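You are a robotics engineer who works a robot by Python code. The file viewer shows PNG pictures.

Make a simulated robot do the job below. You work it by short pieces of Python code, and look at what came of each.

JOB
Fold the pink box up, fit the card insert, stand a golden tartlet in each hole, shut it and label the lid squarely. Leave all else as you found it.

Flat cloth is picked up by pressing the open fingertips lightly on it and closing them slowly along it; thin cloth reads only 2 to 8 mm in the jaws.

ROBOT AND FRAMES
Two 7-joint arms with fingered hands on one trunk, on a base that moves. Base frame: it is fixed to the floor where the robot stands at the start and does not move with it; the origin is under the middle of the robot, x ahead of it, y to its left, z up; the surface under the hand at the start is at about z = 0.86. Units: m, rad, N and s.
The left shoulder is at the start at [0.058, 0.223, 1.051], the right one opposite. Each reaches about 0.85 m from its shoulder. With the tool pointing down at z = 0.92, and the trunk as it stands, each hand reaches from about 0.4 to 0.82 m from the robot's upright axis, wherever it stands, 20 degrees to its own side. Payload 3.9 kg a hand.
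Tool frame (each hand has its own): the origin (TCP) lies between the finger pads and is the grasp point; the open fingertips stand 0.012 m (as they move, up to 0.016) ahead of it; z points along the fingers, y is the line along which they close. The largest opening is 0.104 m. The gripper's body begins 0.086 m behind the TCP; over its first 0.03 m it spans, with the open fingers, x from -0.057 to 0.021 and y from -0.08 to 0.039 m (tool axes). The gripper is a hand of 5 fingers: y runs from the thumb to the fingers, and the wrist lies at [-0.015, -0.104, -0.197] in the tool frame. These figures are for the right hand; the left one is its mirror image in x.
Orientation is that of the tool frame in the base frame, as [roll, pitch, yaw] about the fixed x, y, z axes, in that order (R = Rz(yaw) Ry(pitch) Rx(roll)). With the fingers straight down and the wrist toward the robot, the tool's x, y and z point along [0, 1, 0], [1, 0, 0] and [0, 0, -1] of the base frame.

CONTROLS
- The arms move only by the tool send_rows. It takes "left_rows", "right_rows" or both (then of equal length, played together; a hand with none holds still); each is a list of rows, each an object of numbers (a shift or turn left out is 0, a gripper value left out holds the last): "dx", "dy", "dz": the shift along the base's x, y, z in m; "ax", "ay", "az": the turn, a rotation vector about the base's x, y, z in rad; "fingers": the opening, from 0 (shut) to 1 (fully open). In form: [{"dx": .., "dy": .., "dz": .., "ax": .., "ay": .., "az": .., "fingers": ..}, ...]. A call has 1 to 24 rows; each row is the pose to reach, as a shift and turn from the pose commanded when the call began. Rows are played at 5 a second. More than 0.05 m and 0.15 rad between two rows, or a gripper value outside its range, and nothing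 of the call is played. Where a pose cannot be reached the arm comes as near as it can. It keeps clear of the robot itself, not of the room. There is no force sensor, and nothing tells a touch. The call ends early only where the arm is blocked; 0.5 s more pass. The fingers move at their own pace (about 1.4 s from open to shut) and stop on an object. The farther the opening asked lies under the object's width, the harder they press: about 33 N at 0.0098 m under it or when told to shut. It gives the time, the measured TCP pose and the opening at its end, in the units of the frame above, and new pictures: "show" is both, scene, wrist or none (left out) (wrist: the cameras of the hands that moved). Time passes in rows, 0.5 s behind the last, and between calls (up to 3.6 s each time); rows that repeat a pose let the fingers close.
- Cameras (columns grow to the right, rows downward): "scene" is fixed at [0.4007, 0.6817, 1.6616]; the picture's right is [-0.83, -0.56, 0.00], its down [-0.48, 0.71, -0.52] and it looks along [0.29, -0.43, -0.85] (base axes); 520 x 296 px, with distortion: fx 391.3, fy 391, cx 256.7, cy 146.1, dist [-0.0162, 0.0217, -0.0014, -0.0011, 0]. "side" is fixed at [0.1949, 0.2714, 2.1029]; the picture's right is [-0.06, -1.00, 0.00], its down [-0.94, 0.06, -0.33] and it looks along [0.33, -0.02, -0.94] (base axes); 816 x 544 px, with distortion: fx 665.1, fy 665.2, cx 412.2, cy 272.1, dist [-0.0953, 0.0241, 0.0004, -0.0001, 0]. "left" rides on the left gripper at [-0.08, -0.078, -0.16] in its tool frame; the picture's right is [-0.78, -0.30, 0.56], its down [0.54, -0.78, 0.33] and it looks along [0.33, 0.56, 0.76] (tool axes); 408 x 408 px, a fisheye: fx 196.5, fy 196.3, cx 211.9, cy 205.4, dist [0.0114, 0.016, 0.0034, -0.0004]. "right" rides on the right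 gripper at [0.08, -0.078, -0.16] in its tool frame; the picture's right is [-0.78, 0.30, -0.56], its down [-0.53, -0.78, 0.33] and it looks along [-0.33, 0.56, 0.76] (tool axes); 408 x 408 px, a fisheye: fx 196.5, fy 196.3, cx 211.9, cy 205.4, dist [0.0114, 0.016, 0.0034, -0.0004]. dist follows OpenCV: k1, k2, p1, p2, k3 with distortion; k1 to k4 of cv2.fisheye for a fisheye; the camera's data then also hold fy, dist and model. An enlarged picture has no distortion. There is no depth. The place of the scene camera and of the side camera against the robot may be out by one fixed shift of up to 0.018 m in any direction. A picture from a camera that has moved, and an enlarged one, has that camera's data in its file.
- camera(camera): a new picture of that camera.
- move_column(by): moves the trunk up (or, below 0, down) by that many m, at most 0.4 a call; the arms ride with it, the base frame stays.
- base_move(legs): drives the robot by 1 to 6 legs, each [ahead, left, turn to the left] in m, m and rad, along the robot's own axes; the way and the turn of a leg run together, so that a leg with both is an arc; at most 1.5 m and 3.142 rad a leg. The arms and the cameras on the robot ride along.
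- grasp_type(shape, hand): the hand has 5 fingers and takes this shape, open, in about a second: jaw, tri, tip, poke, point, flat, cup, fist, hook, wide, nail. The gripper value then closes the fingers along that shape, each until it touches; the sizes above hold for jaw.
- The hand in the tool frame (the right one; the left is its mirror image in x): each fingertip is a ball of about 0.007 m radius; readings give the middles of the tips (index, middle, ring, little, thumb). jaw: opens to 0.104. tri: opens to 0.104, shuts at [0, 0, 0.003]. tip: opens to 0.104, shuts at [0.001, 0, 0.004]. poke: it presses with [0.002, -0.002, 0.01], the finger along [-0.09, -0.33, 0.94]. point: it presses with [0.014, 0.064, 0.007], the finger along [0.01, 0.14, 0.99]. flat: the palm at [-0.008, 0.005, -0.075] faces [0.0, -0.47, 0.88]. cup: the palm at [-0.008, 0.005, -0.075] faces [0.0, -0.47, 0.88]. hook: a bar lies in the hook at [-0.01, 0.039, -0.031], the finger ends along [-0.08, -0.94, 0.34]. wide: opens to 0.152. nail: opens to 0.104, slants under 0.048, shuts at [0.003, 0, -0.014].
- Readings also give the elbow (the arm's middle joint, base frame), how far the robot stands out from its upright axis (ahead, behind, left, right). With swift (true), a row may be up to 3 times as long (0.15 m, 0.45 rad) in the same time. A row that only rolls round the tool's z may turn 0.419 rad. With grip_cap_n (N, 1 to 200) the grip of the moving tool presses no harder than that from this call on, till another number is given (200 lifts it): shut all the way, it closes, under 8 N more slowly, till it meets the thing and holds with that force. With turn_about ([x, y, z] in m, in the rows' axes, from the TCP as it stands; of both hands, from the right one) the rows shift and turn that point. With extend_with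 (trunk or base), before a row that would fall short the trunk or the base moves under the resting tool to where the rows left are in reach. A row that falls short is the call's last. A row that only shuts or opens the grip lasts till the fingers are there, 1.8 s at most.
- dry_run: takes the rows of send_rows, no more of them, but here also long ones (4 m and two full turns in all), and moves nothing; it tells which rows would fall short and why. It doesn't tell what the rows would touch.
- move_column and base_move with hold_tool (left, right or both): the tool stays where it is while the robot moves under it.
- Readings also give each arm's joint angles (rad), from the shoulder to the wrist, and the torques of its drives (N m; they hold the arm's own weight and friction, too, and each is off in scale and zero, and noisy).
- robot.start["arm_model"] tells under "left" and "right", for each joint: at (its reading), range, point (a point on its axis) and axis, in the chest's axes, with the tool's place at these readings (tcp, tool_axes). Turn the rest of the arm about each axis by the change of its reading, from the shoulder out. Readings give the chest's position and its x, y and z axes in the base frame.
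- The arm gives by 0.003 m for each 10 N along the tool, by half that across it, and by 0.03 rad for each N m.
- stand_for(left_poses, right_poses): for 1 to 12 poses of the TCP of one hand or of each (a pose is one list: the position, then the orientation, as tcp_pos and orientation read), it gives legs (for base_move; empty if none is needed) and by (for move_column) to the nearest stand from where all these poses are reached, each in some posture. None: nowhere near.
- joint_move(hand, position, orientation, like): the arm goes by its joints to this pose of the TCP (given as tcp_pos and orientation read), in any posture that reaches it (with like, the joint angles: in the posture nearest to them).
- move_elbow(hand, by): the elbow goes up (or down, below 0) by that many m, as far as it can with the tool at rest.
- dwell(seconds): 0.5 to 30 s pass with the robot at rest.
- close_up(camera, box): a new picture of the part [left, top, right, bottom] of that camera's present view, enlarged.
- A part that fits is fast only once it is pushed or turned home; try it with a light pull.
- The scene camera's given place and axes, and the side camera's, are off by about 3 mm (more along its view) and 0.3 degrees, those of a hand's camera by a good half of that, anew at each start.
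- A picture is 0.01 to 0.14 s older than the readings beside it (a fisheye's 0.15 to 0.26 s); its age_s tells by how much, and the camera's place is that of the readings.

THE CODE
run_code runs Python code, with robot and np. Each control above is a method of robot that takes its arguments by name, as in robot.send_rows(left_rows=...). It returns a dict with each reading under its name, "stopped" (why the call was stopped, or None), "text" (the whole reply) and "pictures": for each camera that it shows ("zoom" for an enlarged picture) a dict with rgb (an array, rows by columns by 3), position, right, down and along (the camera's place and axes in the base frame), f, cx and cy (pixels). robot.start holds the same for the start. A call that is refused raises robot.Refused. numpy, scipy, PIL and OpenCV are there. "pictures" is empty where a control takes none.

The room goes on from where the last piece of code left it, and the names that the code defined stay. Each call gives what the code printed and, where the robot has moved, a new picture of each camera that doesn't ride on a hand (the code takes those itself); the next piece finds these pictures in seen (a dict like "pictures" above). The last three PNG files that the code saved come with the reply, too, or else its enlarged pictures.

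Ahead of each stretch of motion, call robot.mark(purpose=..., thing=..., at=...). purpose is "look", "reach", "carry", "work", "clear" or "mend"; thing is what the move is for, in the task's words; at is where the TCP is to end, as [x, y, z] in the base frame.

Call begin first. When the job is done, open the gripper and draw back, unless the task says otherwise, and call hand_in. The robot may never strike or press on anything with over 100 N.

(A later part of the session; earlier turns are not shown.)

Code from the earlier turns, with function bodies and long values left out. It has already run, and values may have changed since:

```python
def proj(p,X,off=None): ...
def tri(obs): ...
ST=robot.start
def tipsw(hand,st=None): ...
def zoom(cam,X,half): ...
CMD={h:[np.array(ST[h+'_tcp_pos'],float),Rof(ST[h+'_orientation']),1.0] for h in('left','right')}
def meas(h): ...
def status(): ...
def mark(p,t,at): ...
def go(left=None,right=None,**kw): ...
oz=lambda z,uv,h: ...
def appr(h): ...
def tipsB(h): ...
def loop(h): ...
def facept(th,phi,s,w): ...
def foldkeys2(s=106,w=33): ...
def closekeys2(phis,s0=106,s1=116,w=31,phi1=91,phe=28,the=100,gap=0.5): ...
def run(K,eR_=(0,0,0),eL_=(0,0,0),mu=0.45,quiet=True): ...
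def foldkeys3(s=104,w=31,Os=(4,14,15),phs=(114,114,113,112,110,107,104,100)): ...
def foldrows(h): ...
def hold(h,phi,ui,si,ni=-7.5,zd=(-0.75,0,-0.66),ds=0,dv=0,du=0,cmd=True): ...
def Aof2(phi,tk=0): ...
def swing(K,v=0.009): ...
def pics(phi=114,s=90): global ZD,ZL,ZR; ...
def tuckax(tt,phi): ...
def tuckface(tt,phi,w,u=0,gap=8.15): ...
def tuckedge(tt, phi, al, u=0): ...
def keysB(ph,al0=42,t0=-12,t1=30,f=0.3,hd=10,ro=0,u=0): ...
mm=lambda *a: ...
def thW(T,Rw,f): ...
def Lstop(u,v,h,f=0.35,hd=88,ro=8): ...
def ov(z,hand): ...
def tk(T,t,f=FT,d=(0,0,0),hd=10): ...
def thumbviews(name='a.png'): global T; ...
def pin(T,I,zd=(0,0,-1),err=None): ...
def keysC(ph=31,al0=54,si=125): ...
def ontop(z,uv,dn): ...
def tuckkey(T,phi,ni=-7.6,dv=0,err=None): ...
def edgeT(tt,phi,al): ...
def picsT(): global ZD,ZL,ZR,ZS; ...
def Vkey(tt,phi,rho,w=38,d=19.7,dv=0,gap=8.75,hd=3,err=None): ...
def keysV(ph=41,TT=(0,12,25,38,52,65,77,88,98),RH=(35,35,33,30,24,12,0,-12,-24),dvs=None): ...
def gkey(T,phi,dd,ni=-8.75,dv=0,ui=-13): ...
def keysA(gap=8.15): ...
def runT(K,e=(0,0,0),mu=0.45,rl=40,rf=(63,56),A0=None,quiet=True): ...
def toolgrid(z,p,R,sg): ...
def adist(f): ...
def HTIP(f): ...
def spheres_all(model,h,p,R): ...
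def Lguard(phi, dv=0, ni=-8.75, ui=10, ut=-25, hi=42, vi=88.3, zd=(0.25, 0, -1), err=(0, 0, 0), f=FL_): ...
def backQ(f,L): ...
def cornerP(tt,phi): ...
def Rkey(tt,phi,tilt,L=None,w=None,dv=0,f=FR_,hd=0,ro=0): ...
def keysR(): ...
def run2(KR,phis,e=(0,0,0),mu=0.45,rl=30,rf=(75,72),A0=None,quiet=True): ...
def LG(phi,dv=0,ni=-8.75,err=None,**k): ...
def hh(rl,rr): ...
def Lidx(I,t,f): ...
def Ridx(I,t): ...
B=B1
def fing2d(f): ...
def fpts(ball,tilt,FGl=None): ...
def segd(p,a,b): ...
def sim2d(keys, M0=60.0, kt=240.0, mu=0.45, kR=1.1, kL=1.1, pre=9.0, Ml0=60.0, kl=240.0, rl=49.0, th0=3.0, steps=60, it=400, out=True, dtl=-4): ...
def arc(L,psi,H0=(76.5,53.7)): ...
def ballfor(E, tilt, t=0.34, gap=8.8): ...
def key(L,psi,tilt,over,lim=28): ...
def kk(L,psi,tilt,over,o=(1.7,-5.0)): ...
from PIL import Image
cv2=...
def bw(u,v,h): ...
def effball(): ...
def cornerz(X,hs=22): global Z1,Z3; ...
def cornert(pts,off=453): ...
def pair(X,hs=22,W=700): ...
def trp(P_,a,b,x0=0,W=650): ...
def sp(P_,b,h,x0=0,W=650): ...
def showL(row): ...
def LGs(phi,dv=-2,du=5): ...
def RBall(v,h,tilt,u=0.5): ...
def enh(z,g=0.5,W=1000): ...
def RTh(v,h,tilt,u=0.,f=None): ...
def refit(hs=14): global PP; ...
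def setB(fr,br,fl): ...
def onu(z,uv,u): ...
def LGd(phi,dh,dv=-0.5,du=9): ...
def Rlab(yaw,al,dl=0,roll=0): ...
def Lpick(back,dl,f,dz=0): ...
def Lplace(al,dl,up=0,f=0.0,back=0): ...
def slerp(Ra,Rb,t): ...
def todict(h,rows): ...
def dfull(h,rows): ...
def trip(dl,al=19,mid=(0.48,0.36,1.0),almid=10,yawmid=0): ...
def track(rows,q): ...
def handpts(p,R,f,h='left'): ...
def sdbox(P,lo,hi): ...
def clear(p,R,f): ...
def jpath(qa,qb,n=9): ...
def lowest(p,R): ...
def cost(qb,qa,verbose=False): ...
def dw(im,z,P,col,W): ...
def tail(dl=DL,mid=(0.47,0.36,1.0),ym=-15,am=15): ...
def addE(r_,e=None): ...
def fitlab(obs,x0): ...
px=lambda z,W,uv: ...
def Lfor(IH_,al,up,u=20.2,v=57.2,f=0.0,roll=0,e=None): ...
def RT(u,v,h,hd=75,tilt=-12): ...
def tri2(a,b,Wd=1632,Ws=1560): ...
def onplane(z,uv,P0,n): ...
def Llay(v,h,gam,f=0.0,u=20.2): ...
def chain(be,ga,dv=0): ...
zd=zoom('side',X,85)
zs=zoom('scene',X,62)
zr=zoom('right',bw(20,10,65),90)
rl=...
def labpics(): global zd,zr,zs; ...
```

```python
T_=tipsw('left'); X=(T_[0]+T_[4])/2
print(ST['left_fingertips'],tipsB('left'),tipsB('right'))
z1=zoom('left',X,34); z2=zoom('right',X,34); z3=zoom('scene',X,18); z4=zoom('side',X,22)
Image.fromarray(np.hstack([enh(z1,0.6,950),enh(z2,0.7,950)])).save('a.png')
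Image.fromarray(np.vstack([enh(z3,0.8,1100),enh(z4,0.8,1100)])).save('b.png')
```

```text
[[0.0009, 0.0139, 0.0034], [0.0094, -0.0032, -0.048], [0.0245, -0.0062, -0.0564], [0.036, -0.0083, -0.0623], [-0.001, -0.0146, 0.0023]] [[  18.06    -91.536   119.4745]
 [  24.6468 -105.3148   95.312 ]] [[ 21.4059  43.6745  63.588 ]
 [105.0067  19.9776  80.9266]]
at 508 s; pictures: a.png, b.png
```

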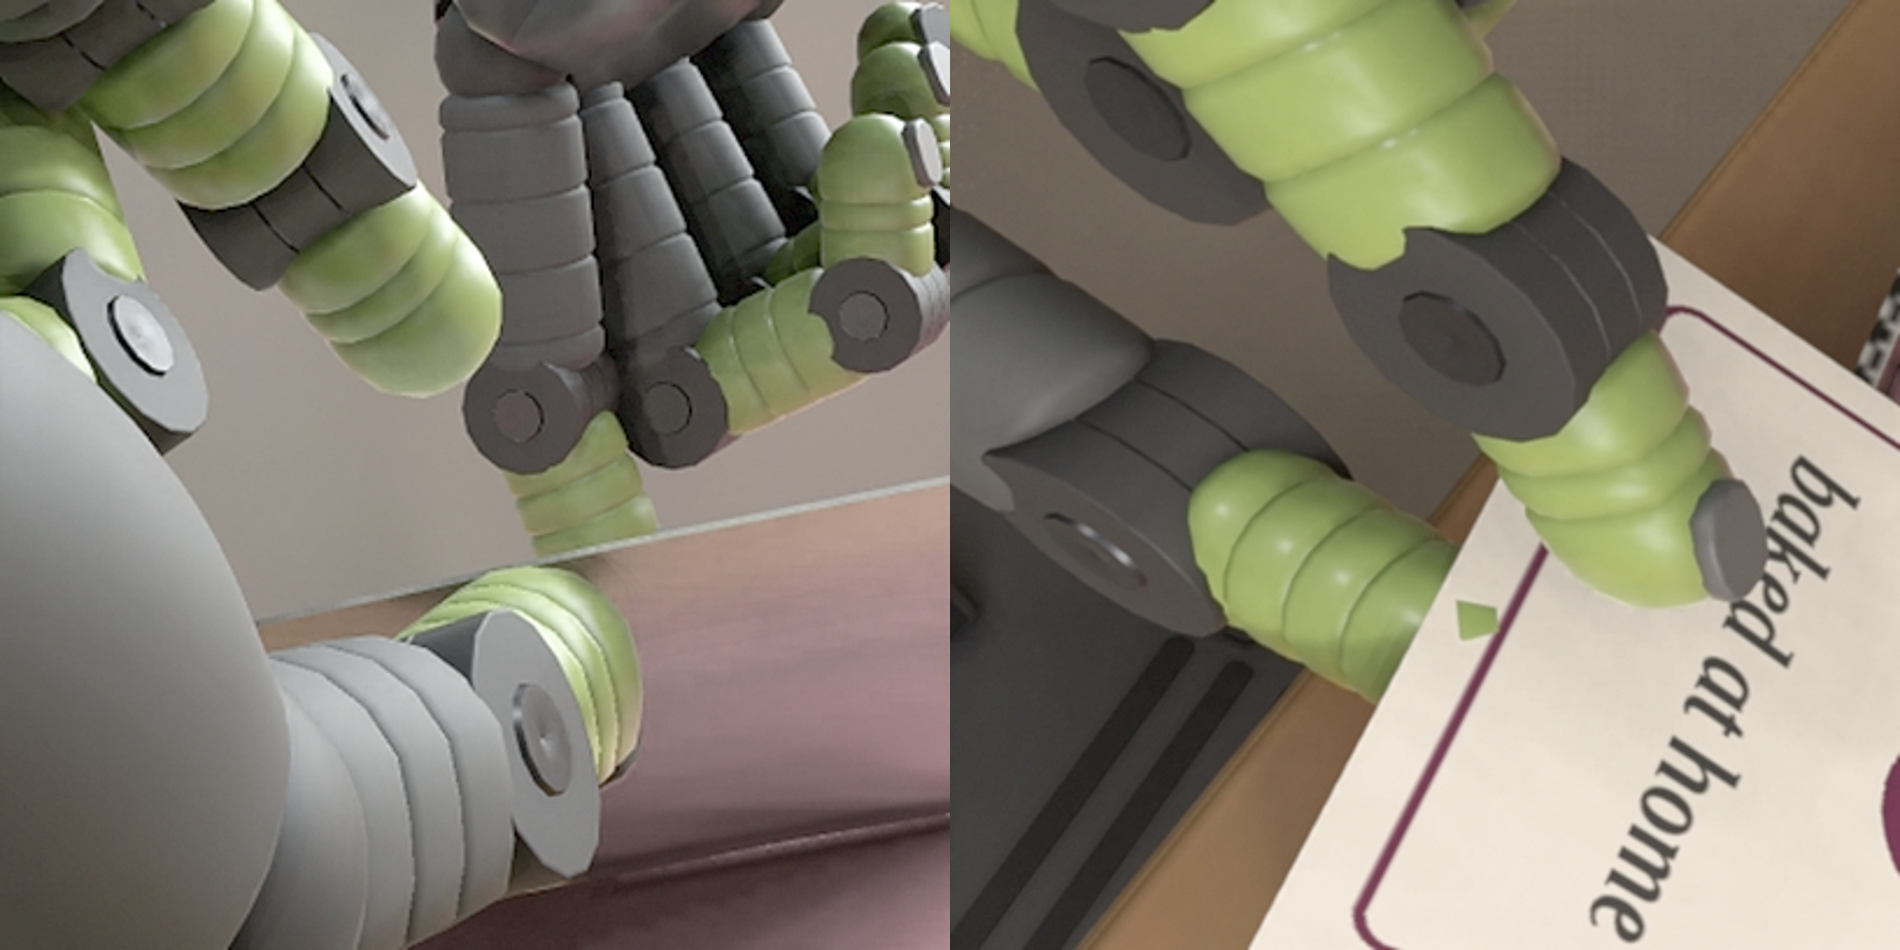

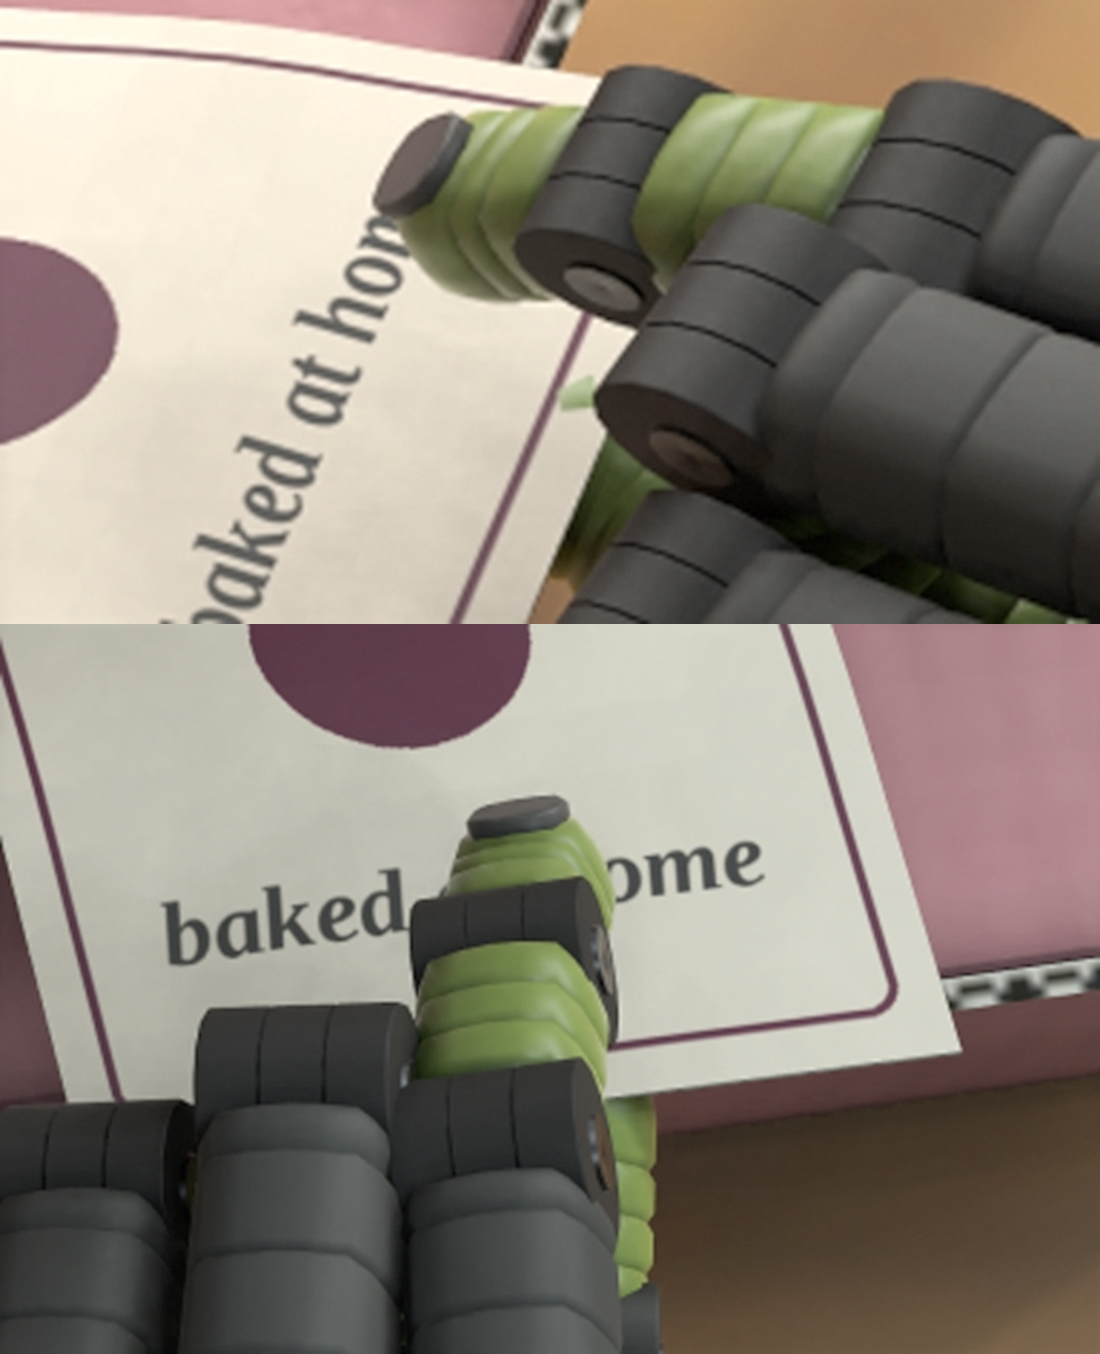

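```python
for a,h in [((1423,944),53.6),((58,336),53.6)]: print(np.round(B.l(oz(zd,px(zd,1632,a),0.86+h/1000))*1000,1))
for n,a,b in [('FL',(618,584),(705,615)),('FR',(1000,533),(848,339))]:
    q_,e_=tri2(a,b); print(n,np.round(q_,1),round(e_,2))
X,e_=tri([(z3,px(z3,1100,(577,395))),(z2,px(z2,950,(527,620)))]); print('patch',np.round(B.l(X)*1000,1),e_)
X,e_=tri([(zs,px(zs,1560,(1328,699))),(z2,px(z2,950,(700,236)))]); print('NL?',np.round(B.l(X)*1000,1),e_)
for uv in [(705,615),(800,626),(900,637),(1000,648),(1080,657),(1130,665),(1230,682),(1328,699)]: print(np.round(onplane(zs,px(zs,1560,uv),np.array([-17.,0,0]),np.array([1.,0,0])),1))
print('NR',np.round(onplane(zd,px(zd,1632,(1155,1009)),np.array([0,0,103.]),np.array([0,0,1.])),1))
print(B.l(tipsw('left')[4])*1000)
```

```text
[121.6 -93.4  53.6]
[-119.2   64.7   53.6]
FL [-18.4  -1.2  53.5] 0.07
FR [58.  -1.4 52.5] 0.08
patch [  24.6 -102.6   97.3] [np.float64(0.0003528985321988956), np.float64(0.0003528985321988659)]
NL? [ -17.9 -104.7   97.5] [np.float64(0.0013028077996220687), np.float64(0.0013028077996221112)]
[-17.   -1.1  51.6]
[-17.  -18.   59.4]
[-17.  -35.3  67.6]
[-17.  -52.2  75.7]
[-17.  -65.4  81.9]
[-17.  -73.8  85.1]
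[-17.  -90.2  91.2]
[ -17.  -106.1   96.9]
NR [  56.1 -106.6  103. ]
[  24.6468 -105.3148   95.312 ]
at 508 s; pictures: none, as the robot has not moved
```

```python
T_=tipsw('left'); X=T_[4]
z1=zoom('left',X,22); z2=zoom('right',X,26)
out=[]
for z in (z1,z2):
    im=enh(z,0.6,950); s_=950/z['rgb'].shape[1]
    for P in (T_[0],T_[4]):
        uv=(np.array(proj(z,P)).ravel()[:2]+0.5)*s_; d=np.linalg.norm(P-np.array(z['position']))
        cv2.circle(im,tuple(int(x) for x in uv),int(0.007/d*z['f']*s_),(255,0,0),1); cv2.circle(im,tuple(int(x) for x in uv),3,(255,0,0),-1)
    out.append(im)
Image.fromarray(np.hstack(out)).save('a.png')
zl=zoom('left',bw(20,-70,85),75); Image.fromarray(enh(zl,0.6,1200)).save('b.png')
```

```text
at 508 s; pictures: a.png, b.png
```

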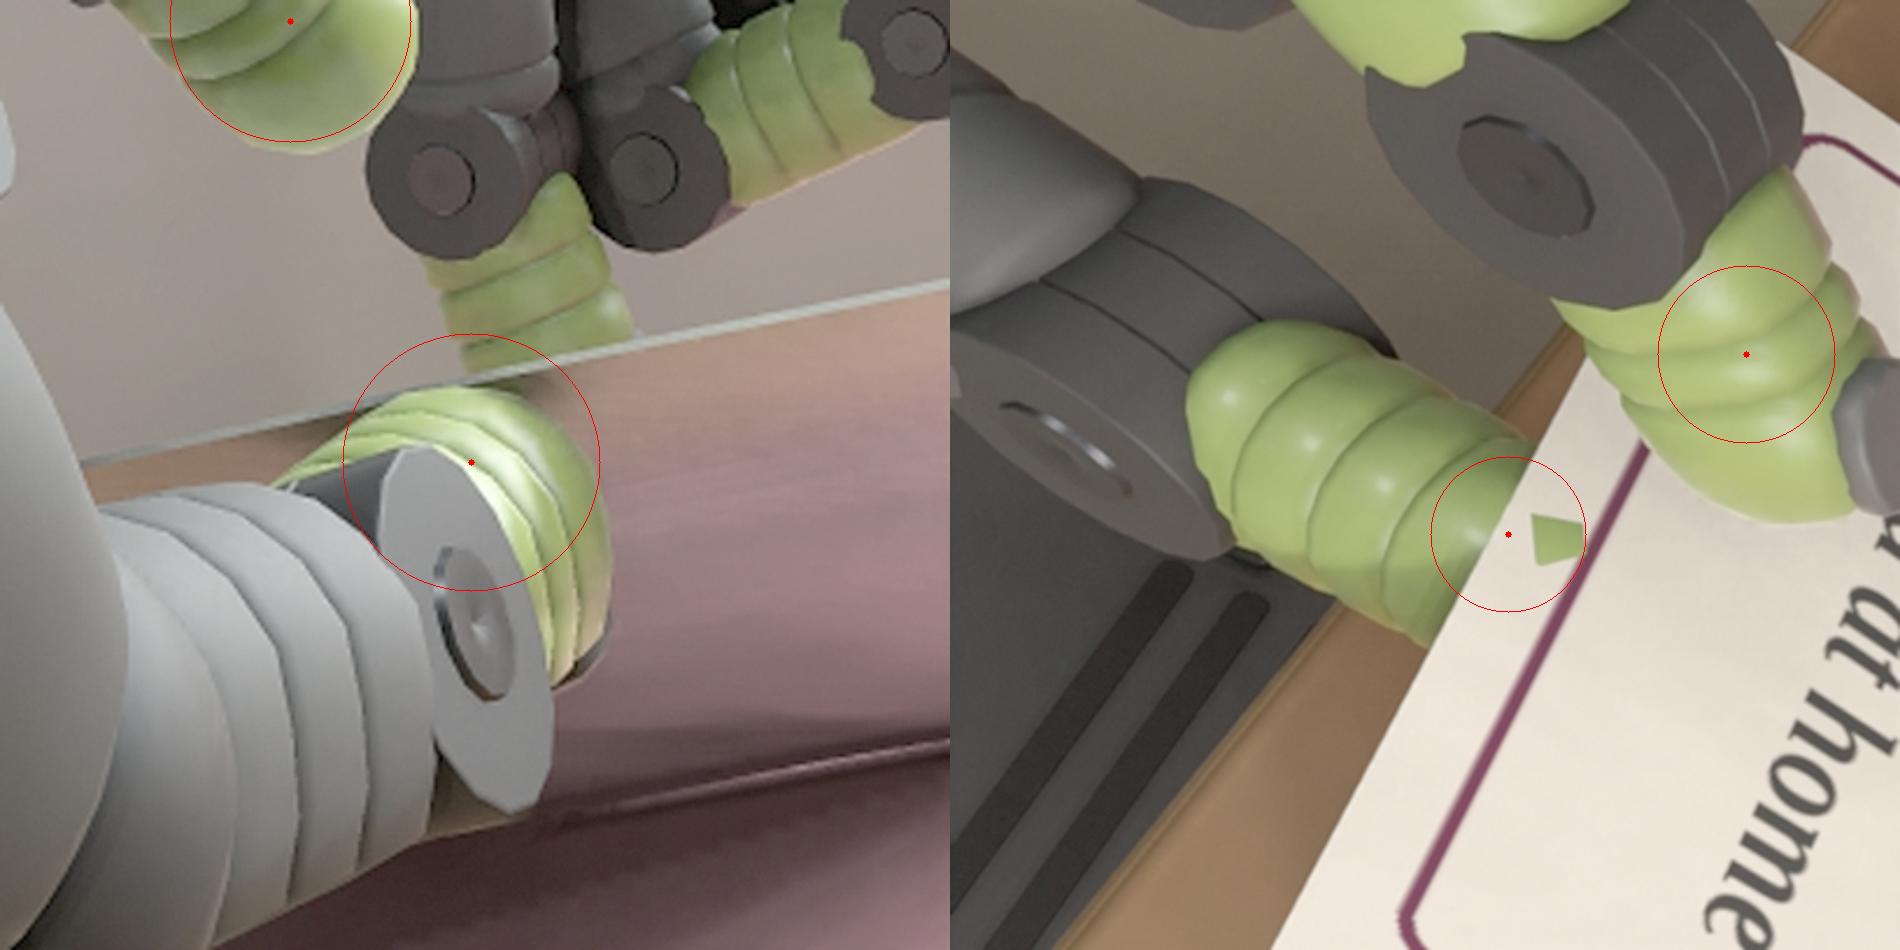

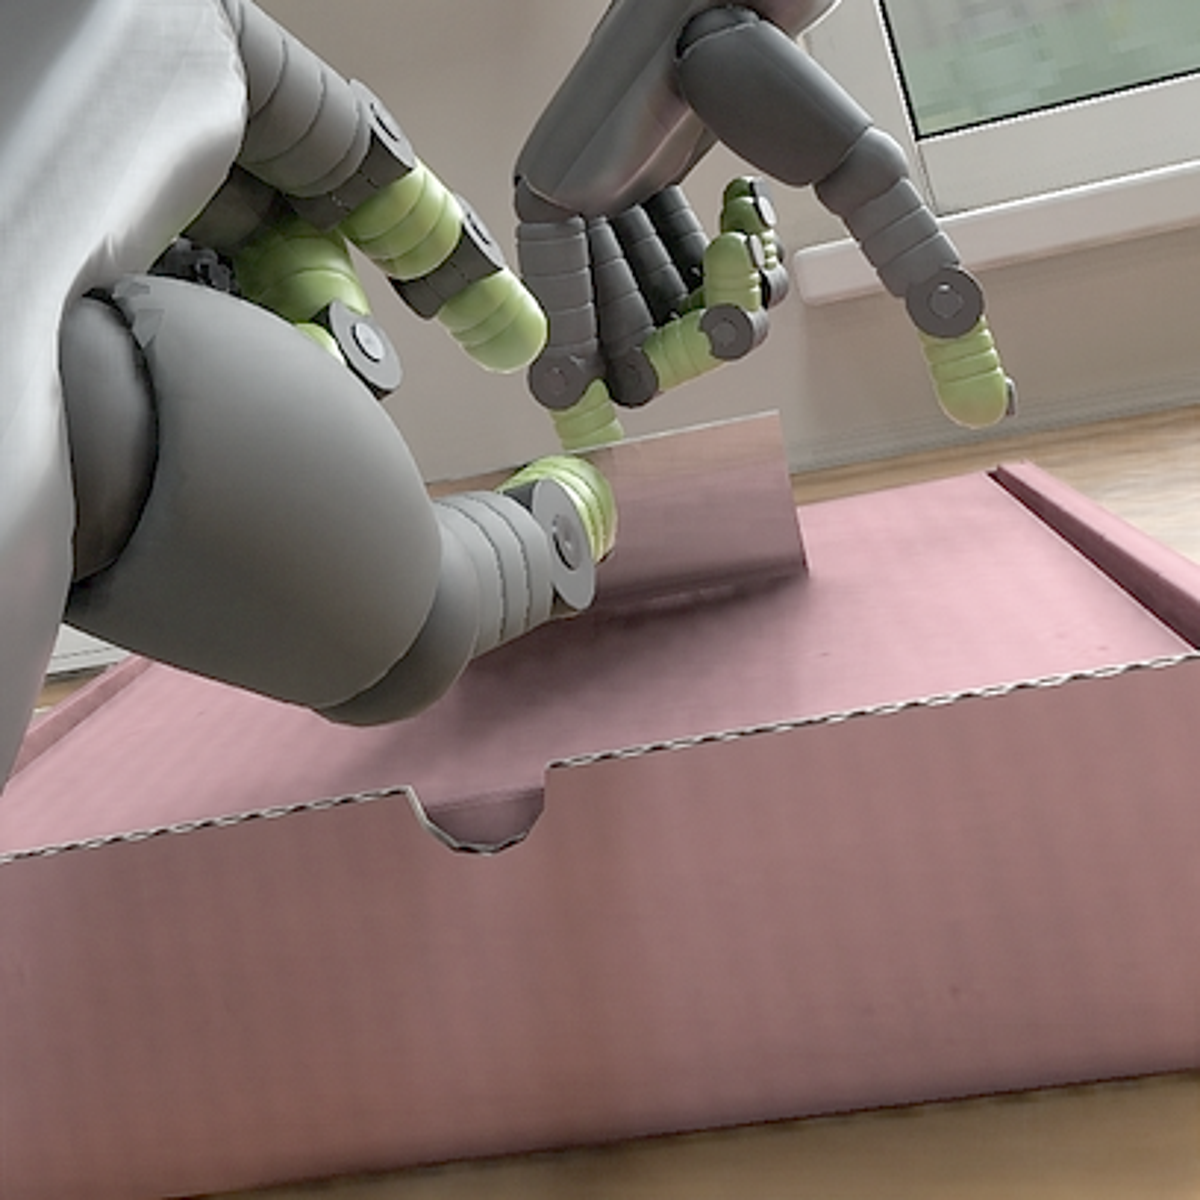

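```python
r=robot.dry_run(left_rows=[{'dx':0.0}]); print(r['text'])
F_=np.array(r['left fingertips at the last pose, as now bent (base frame)']); pc,Rc,_=CMD['left']
print(np.round((F_-pc)@Rc*1000,1)); pm,Rm=meas('left'); print(np.round((F_-pm)@Rm*1000,1))
print(ST['text'] if 'text' in ST else '')
```

```text
every row is in reach
left fingertips at the last pose, as now bent (base frame): [[0.412, 0.045, 0.98], [0.36, 0.064, 0.981], [0.354, 0.08, 0.975], [0.35, 0.091, 0.973], [0.399, 0.039, 0.953]]
[[ -0.3  14.    1.5]
 [  8.8  -2.5 -50.6]
 [ 24.7  -6.7 -58.2]
 [ 34.9  -7.7 -64.1]
 [  0.4 -16.6   1. ]]
[[  1.5  14.7   3.4]
 [ 10.7  -1.9 -48.6]
 [ 26.6  -6.2 -56.1]
 [ 36.9  -7.2 -62. ]
 [  2.1 -15.9   3. ]]
t: 507.1
left_tcp_pos: [0.4026, 0.0413, 0.9687]
left_orientation: [1.954, 0.314, 1.403]
left_width: 0.0169
left_shape: tip
left_fingertips: [[0.0009, 0.0139, 0.0034], [0.0094, -0.0032, -0.048], [0.0245, -0.0062, -0.0564], [0.036, -0.0083, -0.0623], [-0.001, -0.0146, 0.0023]]
left_joint angles: [0.478, -0.026, -1.117, 2.248, 1.974, 1.199, -2.014]
left_joint torques: [5.69, -4.76, 0.99, 3.99, -0.78, -0.94, -0.05]
left_elbow: [0.1336, 0.3079, 0.7395]
right_tcp_pos: [0.5379, 0.011, 0.9358]
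right_orientation: [-2.948, 0.001, 2.965]
right_width: 0.0781
right_shape: tip
right_fingertips: [[-0.0012, 0.0441, 0.0038], [-0.0092, -0.0042, -0.0474], [-0.0247, -0.0073, -0.0547], [-0.0359, -0.0083, -0.0615], [-0.0001, -0.0445, 0.0035]]
right_joint angles: [2.044, 0.499, -1.747, 1.302, 2.096, -1.244, -0.646]
right_joint torques: [13.65, -0.6, 4.03, -0.05, -0.58, 0.25, 0.14]
right_elbow: [0.3118, -0.2528, 1.1333]
left joints allow a turn about the tool's z of: [1.222, -0.175]
trunk travel left (down, up): [-0.173, 0.218]
robot x, y, heading: [-0.0321, 0.1085, -0.0]
stands out: [0.637, 0.425, 0.284, 0.437]
chest position: [-0.0108, 0.1076, 1.0544]
chest axes: [[0.9853, 0.0012, -0.1709], [-0.0011, 1.0, 0.001], [0.1709, -0.0008, 0.9853]]
at 508 s; pictures: scene, side
```

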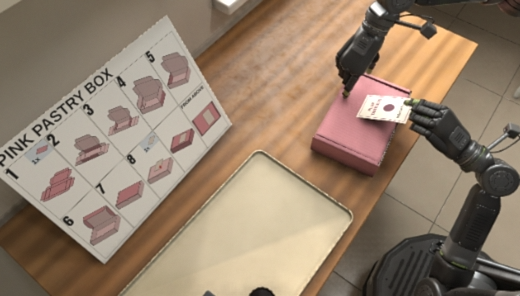

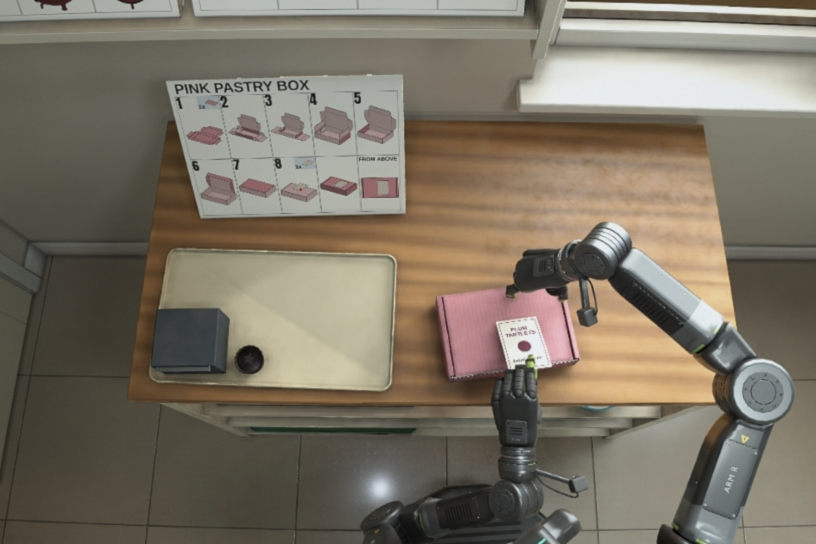

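```python
cw=bw(0.95,-14.35,0); B.set(cw[:2],B.th+np.radians(-0.0)); print(B.c,np.degrees(B.th))
pc,Rc,fc=CMD['left']
d=bw(-1.0,8.5,-2.0)-bw(0,0,0)
rl=[[pc+d*a,Rc,fc] for a in (0.0,0.3,0.7,1.0)]
rr=[RT(23,56,63),RT(24,55,72),RT(27,50,85),RT(30,45,95)]
mark('mend','label',rl[-1][0])
go(rl,rr)
print(ST['left_fingertips'][0],ST['left_fingertips'][4],tipsB('left'))
```

```text
[0.487 0.068 0.86 ] 4.970796612862532
left tcp [0.4114 0.0447 0.9677] err mm [-1.9  0.4  1.6] rot [ 0.   0.2 -0.1] w 0.0172 elbow [0.1387, 0.3086, 0.7389] q [0.489, -0.017, -1.094, 2.236, 1.991, 1.185, -2.002]
right tcp [0.5282 0.0027 0.9719] err mm [-1.7 -0.7  0.4] rot [-0.1  0.  -0.3] w 0.0764 elbow [0.3037, -0.2589, 1.1469] q [2.098, 0.52, -1.712, 1.314, 2.107, -1.325, -0.618]
t 508.9 chest [-0.009, 0.1093, 1.0547]
[0.0009, 0.0139, 0.0034] [0.0001, -0.0168, 0.0034] [[ 14.4963 -68.0969 118.4531]
 [ 20.8662 -81.6842  91.6587]]
at 509 s; pictures: scene, side
```

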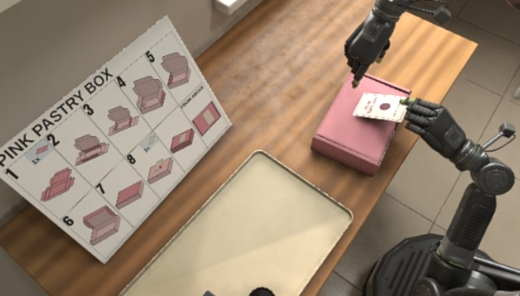

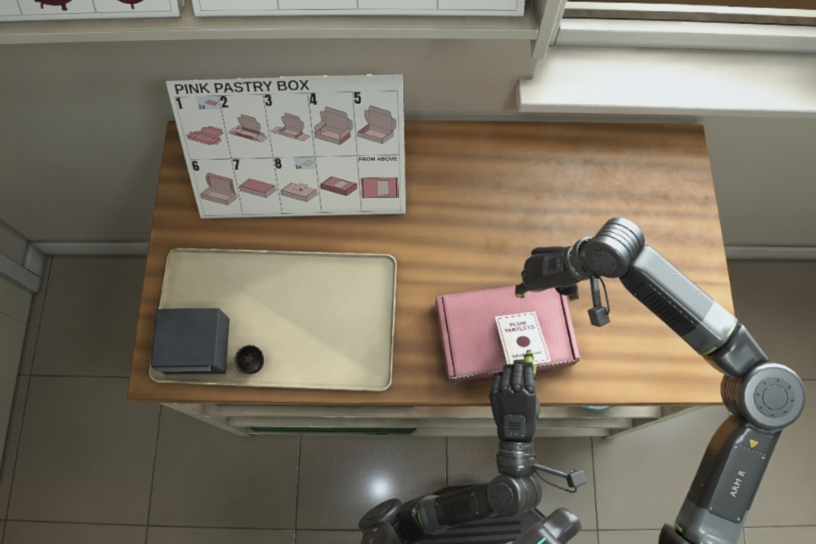

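```python
X=bw(20,-35,75)
zd=zoom('side',X,85); zs=zoom('scene',X,62); z2=zoom('right',tipsw('left')[4],45)
Image.fromarray(enh(zd,0.9,1632)).save('a.png'); Image.fromarray(enh(zs,1.0,1560)).save('b.png'); Image.fromarray(enh(z2,0.7,1020)).save('c.png')
```

```text
at 509 s; pictures: a.png, b.png, c.png
```

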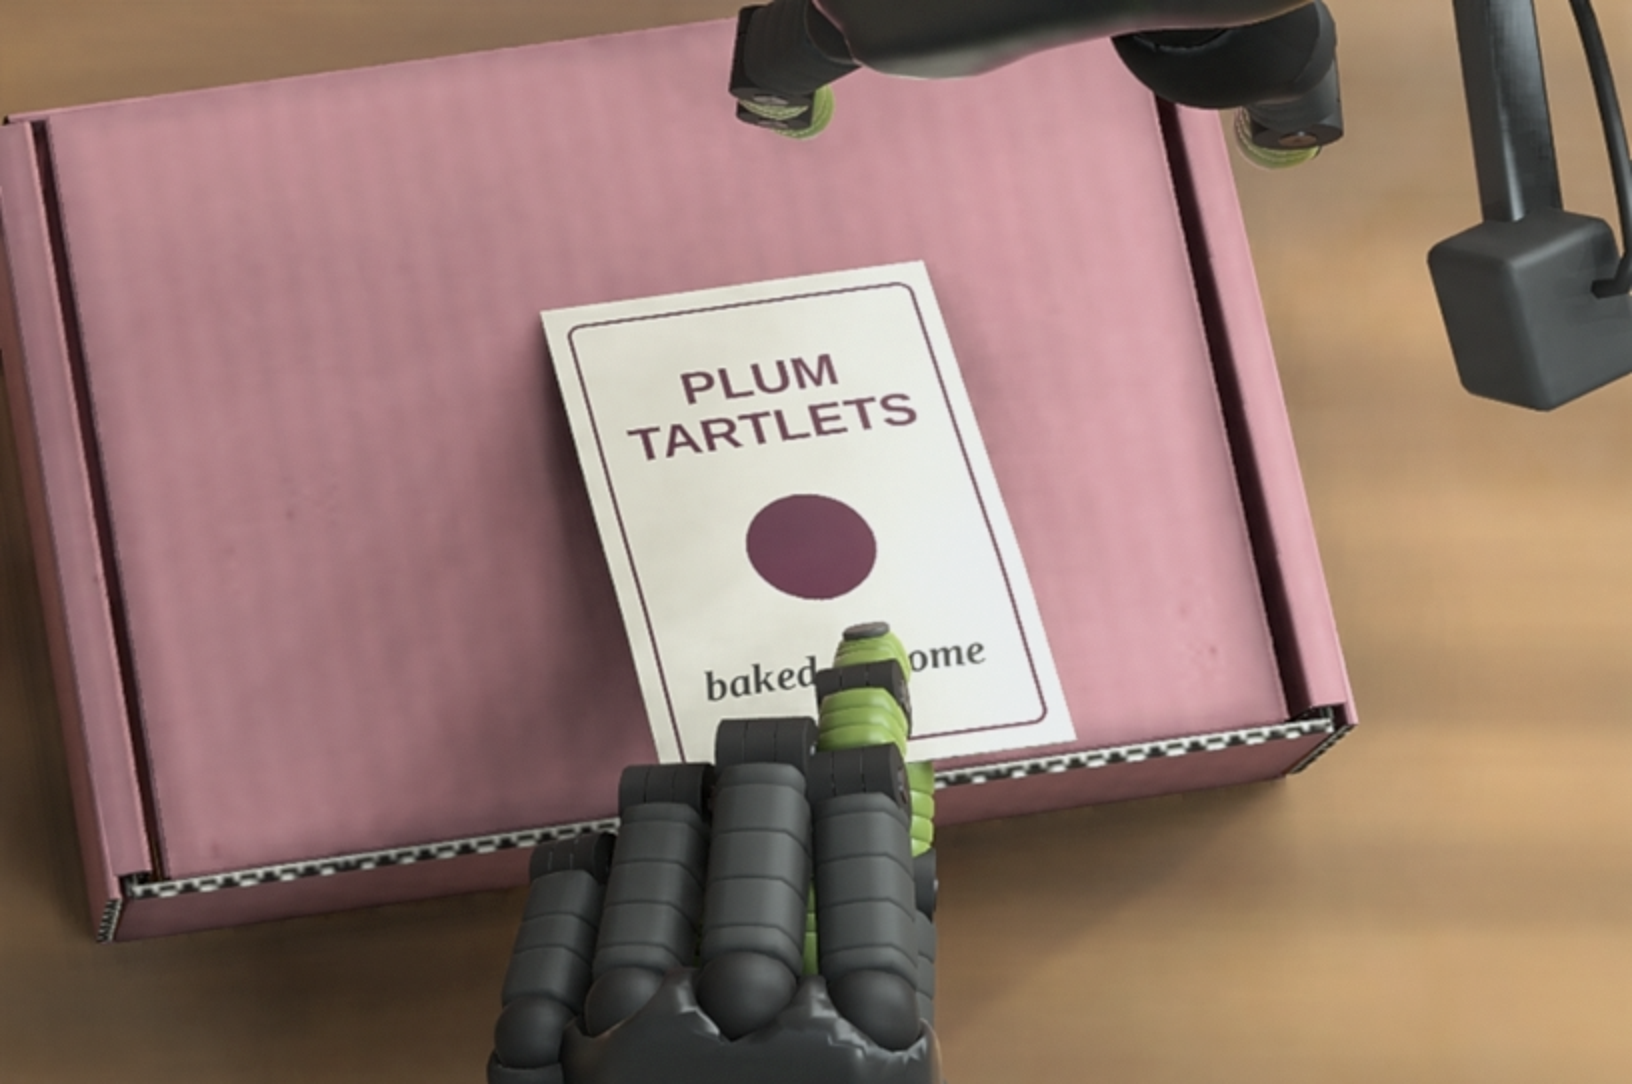

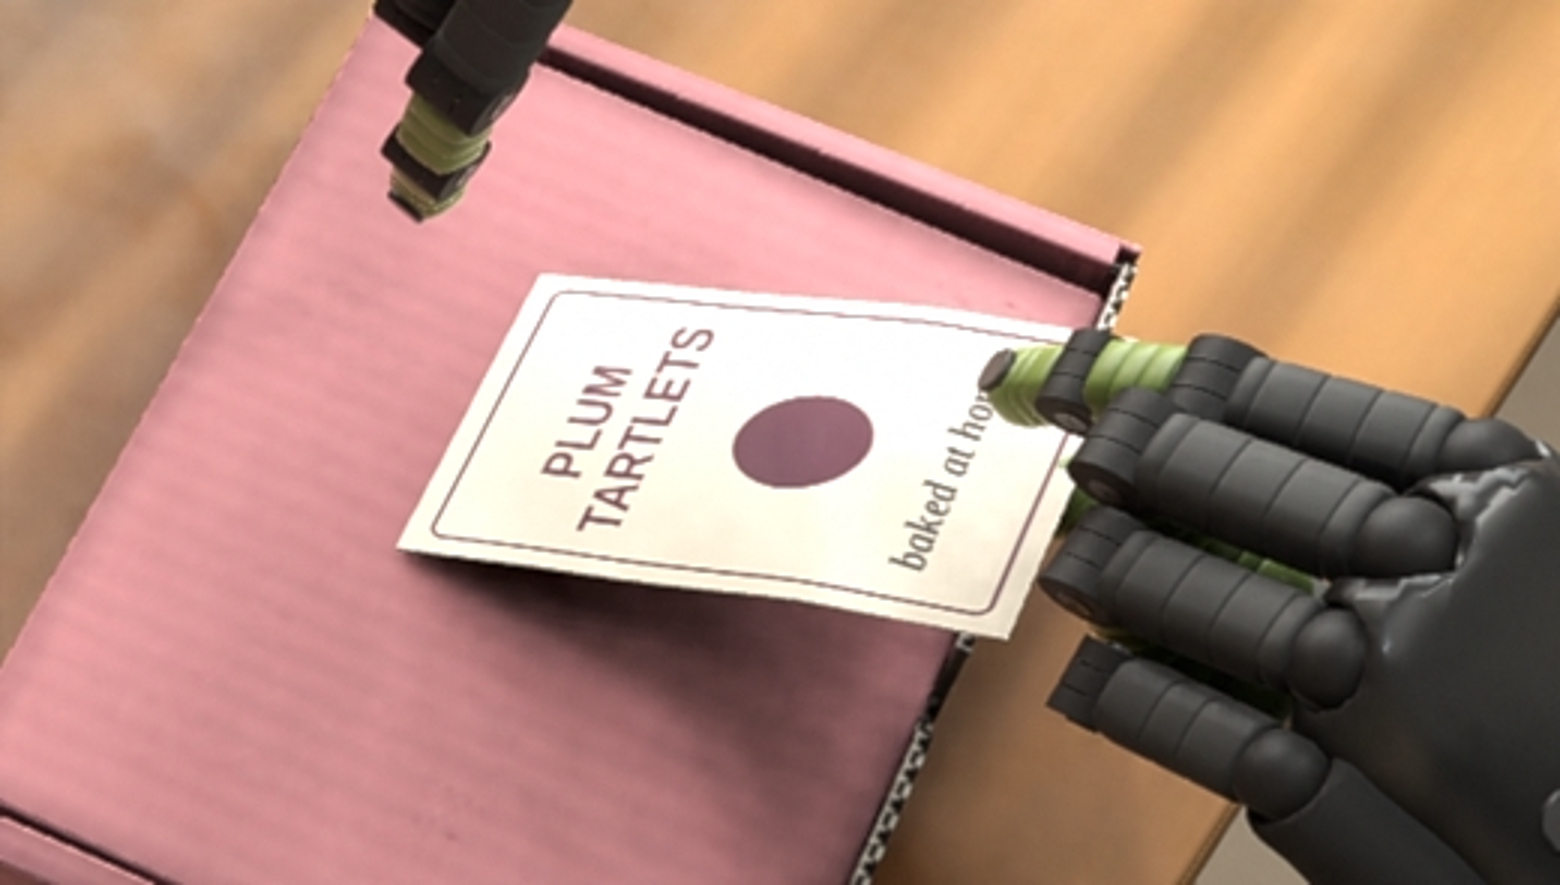

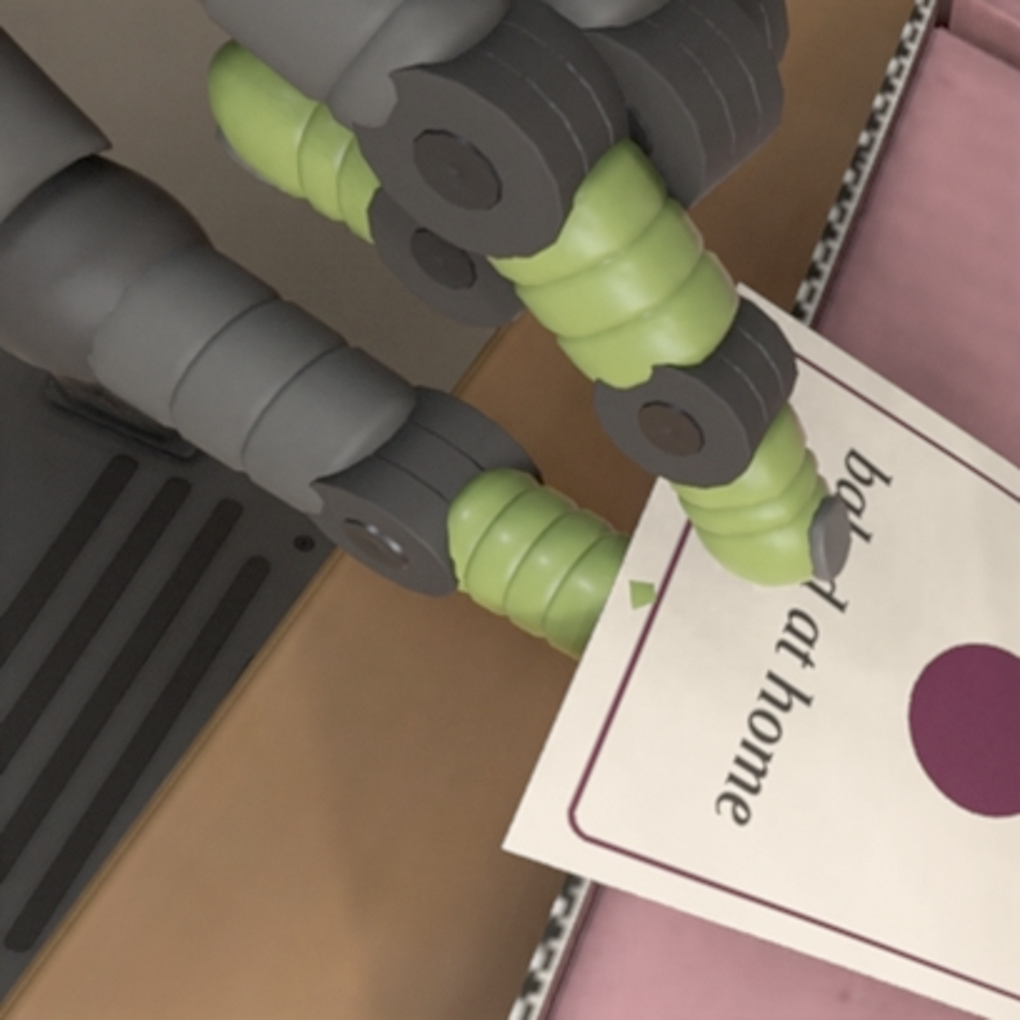

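```python
labpics()
status()
print(tipsB('left'),tipsB('right'))
```

```text
left tcp [0.4114 0.0447 0.9677] err mm [-1.9  0.4  1.6] rot [ 0.   0.2 -0.1] w 0.0172 elbow [0.1387, 0.3086, 0.7389] q [0.489, -0.017, -1.094, 2.236, 1.991, 1.185, -2.002]
right tcp [0.5282 0.0027 0.9719] err mm [-1.7 -0.7  0.4] rot [-0.1  0.  -0.3] w 0.0764 elbow [0.3037, -0.2589, 1.1469] q [2.098, 0.52, -1.712, 1.314, 2.107, -1.325, -0.618]
t 508.9 chest [-0.009, 0.1093, 1.0547]
[[ 14.4963 -68.0969 118.4531]
 [ 20.8662 -81.6842  91.6587]] [[ 27.67    46.8275  98.5114]
 [111.3499  23.8033 117.7796]]
at 509 s; pictures: a.png, b.png, c.png
```

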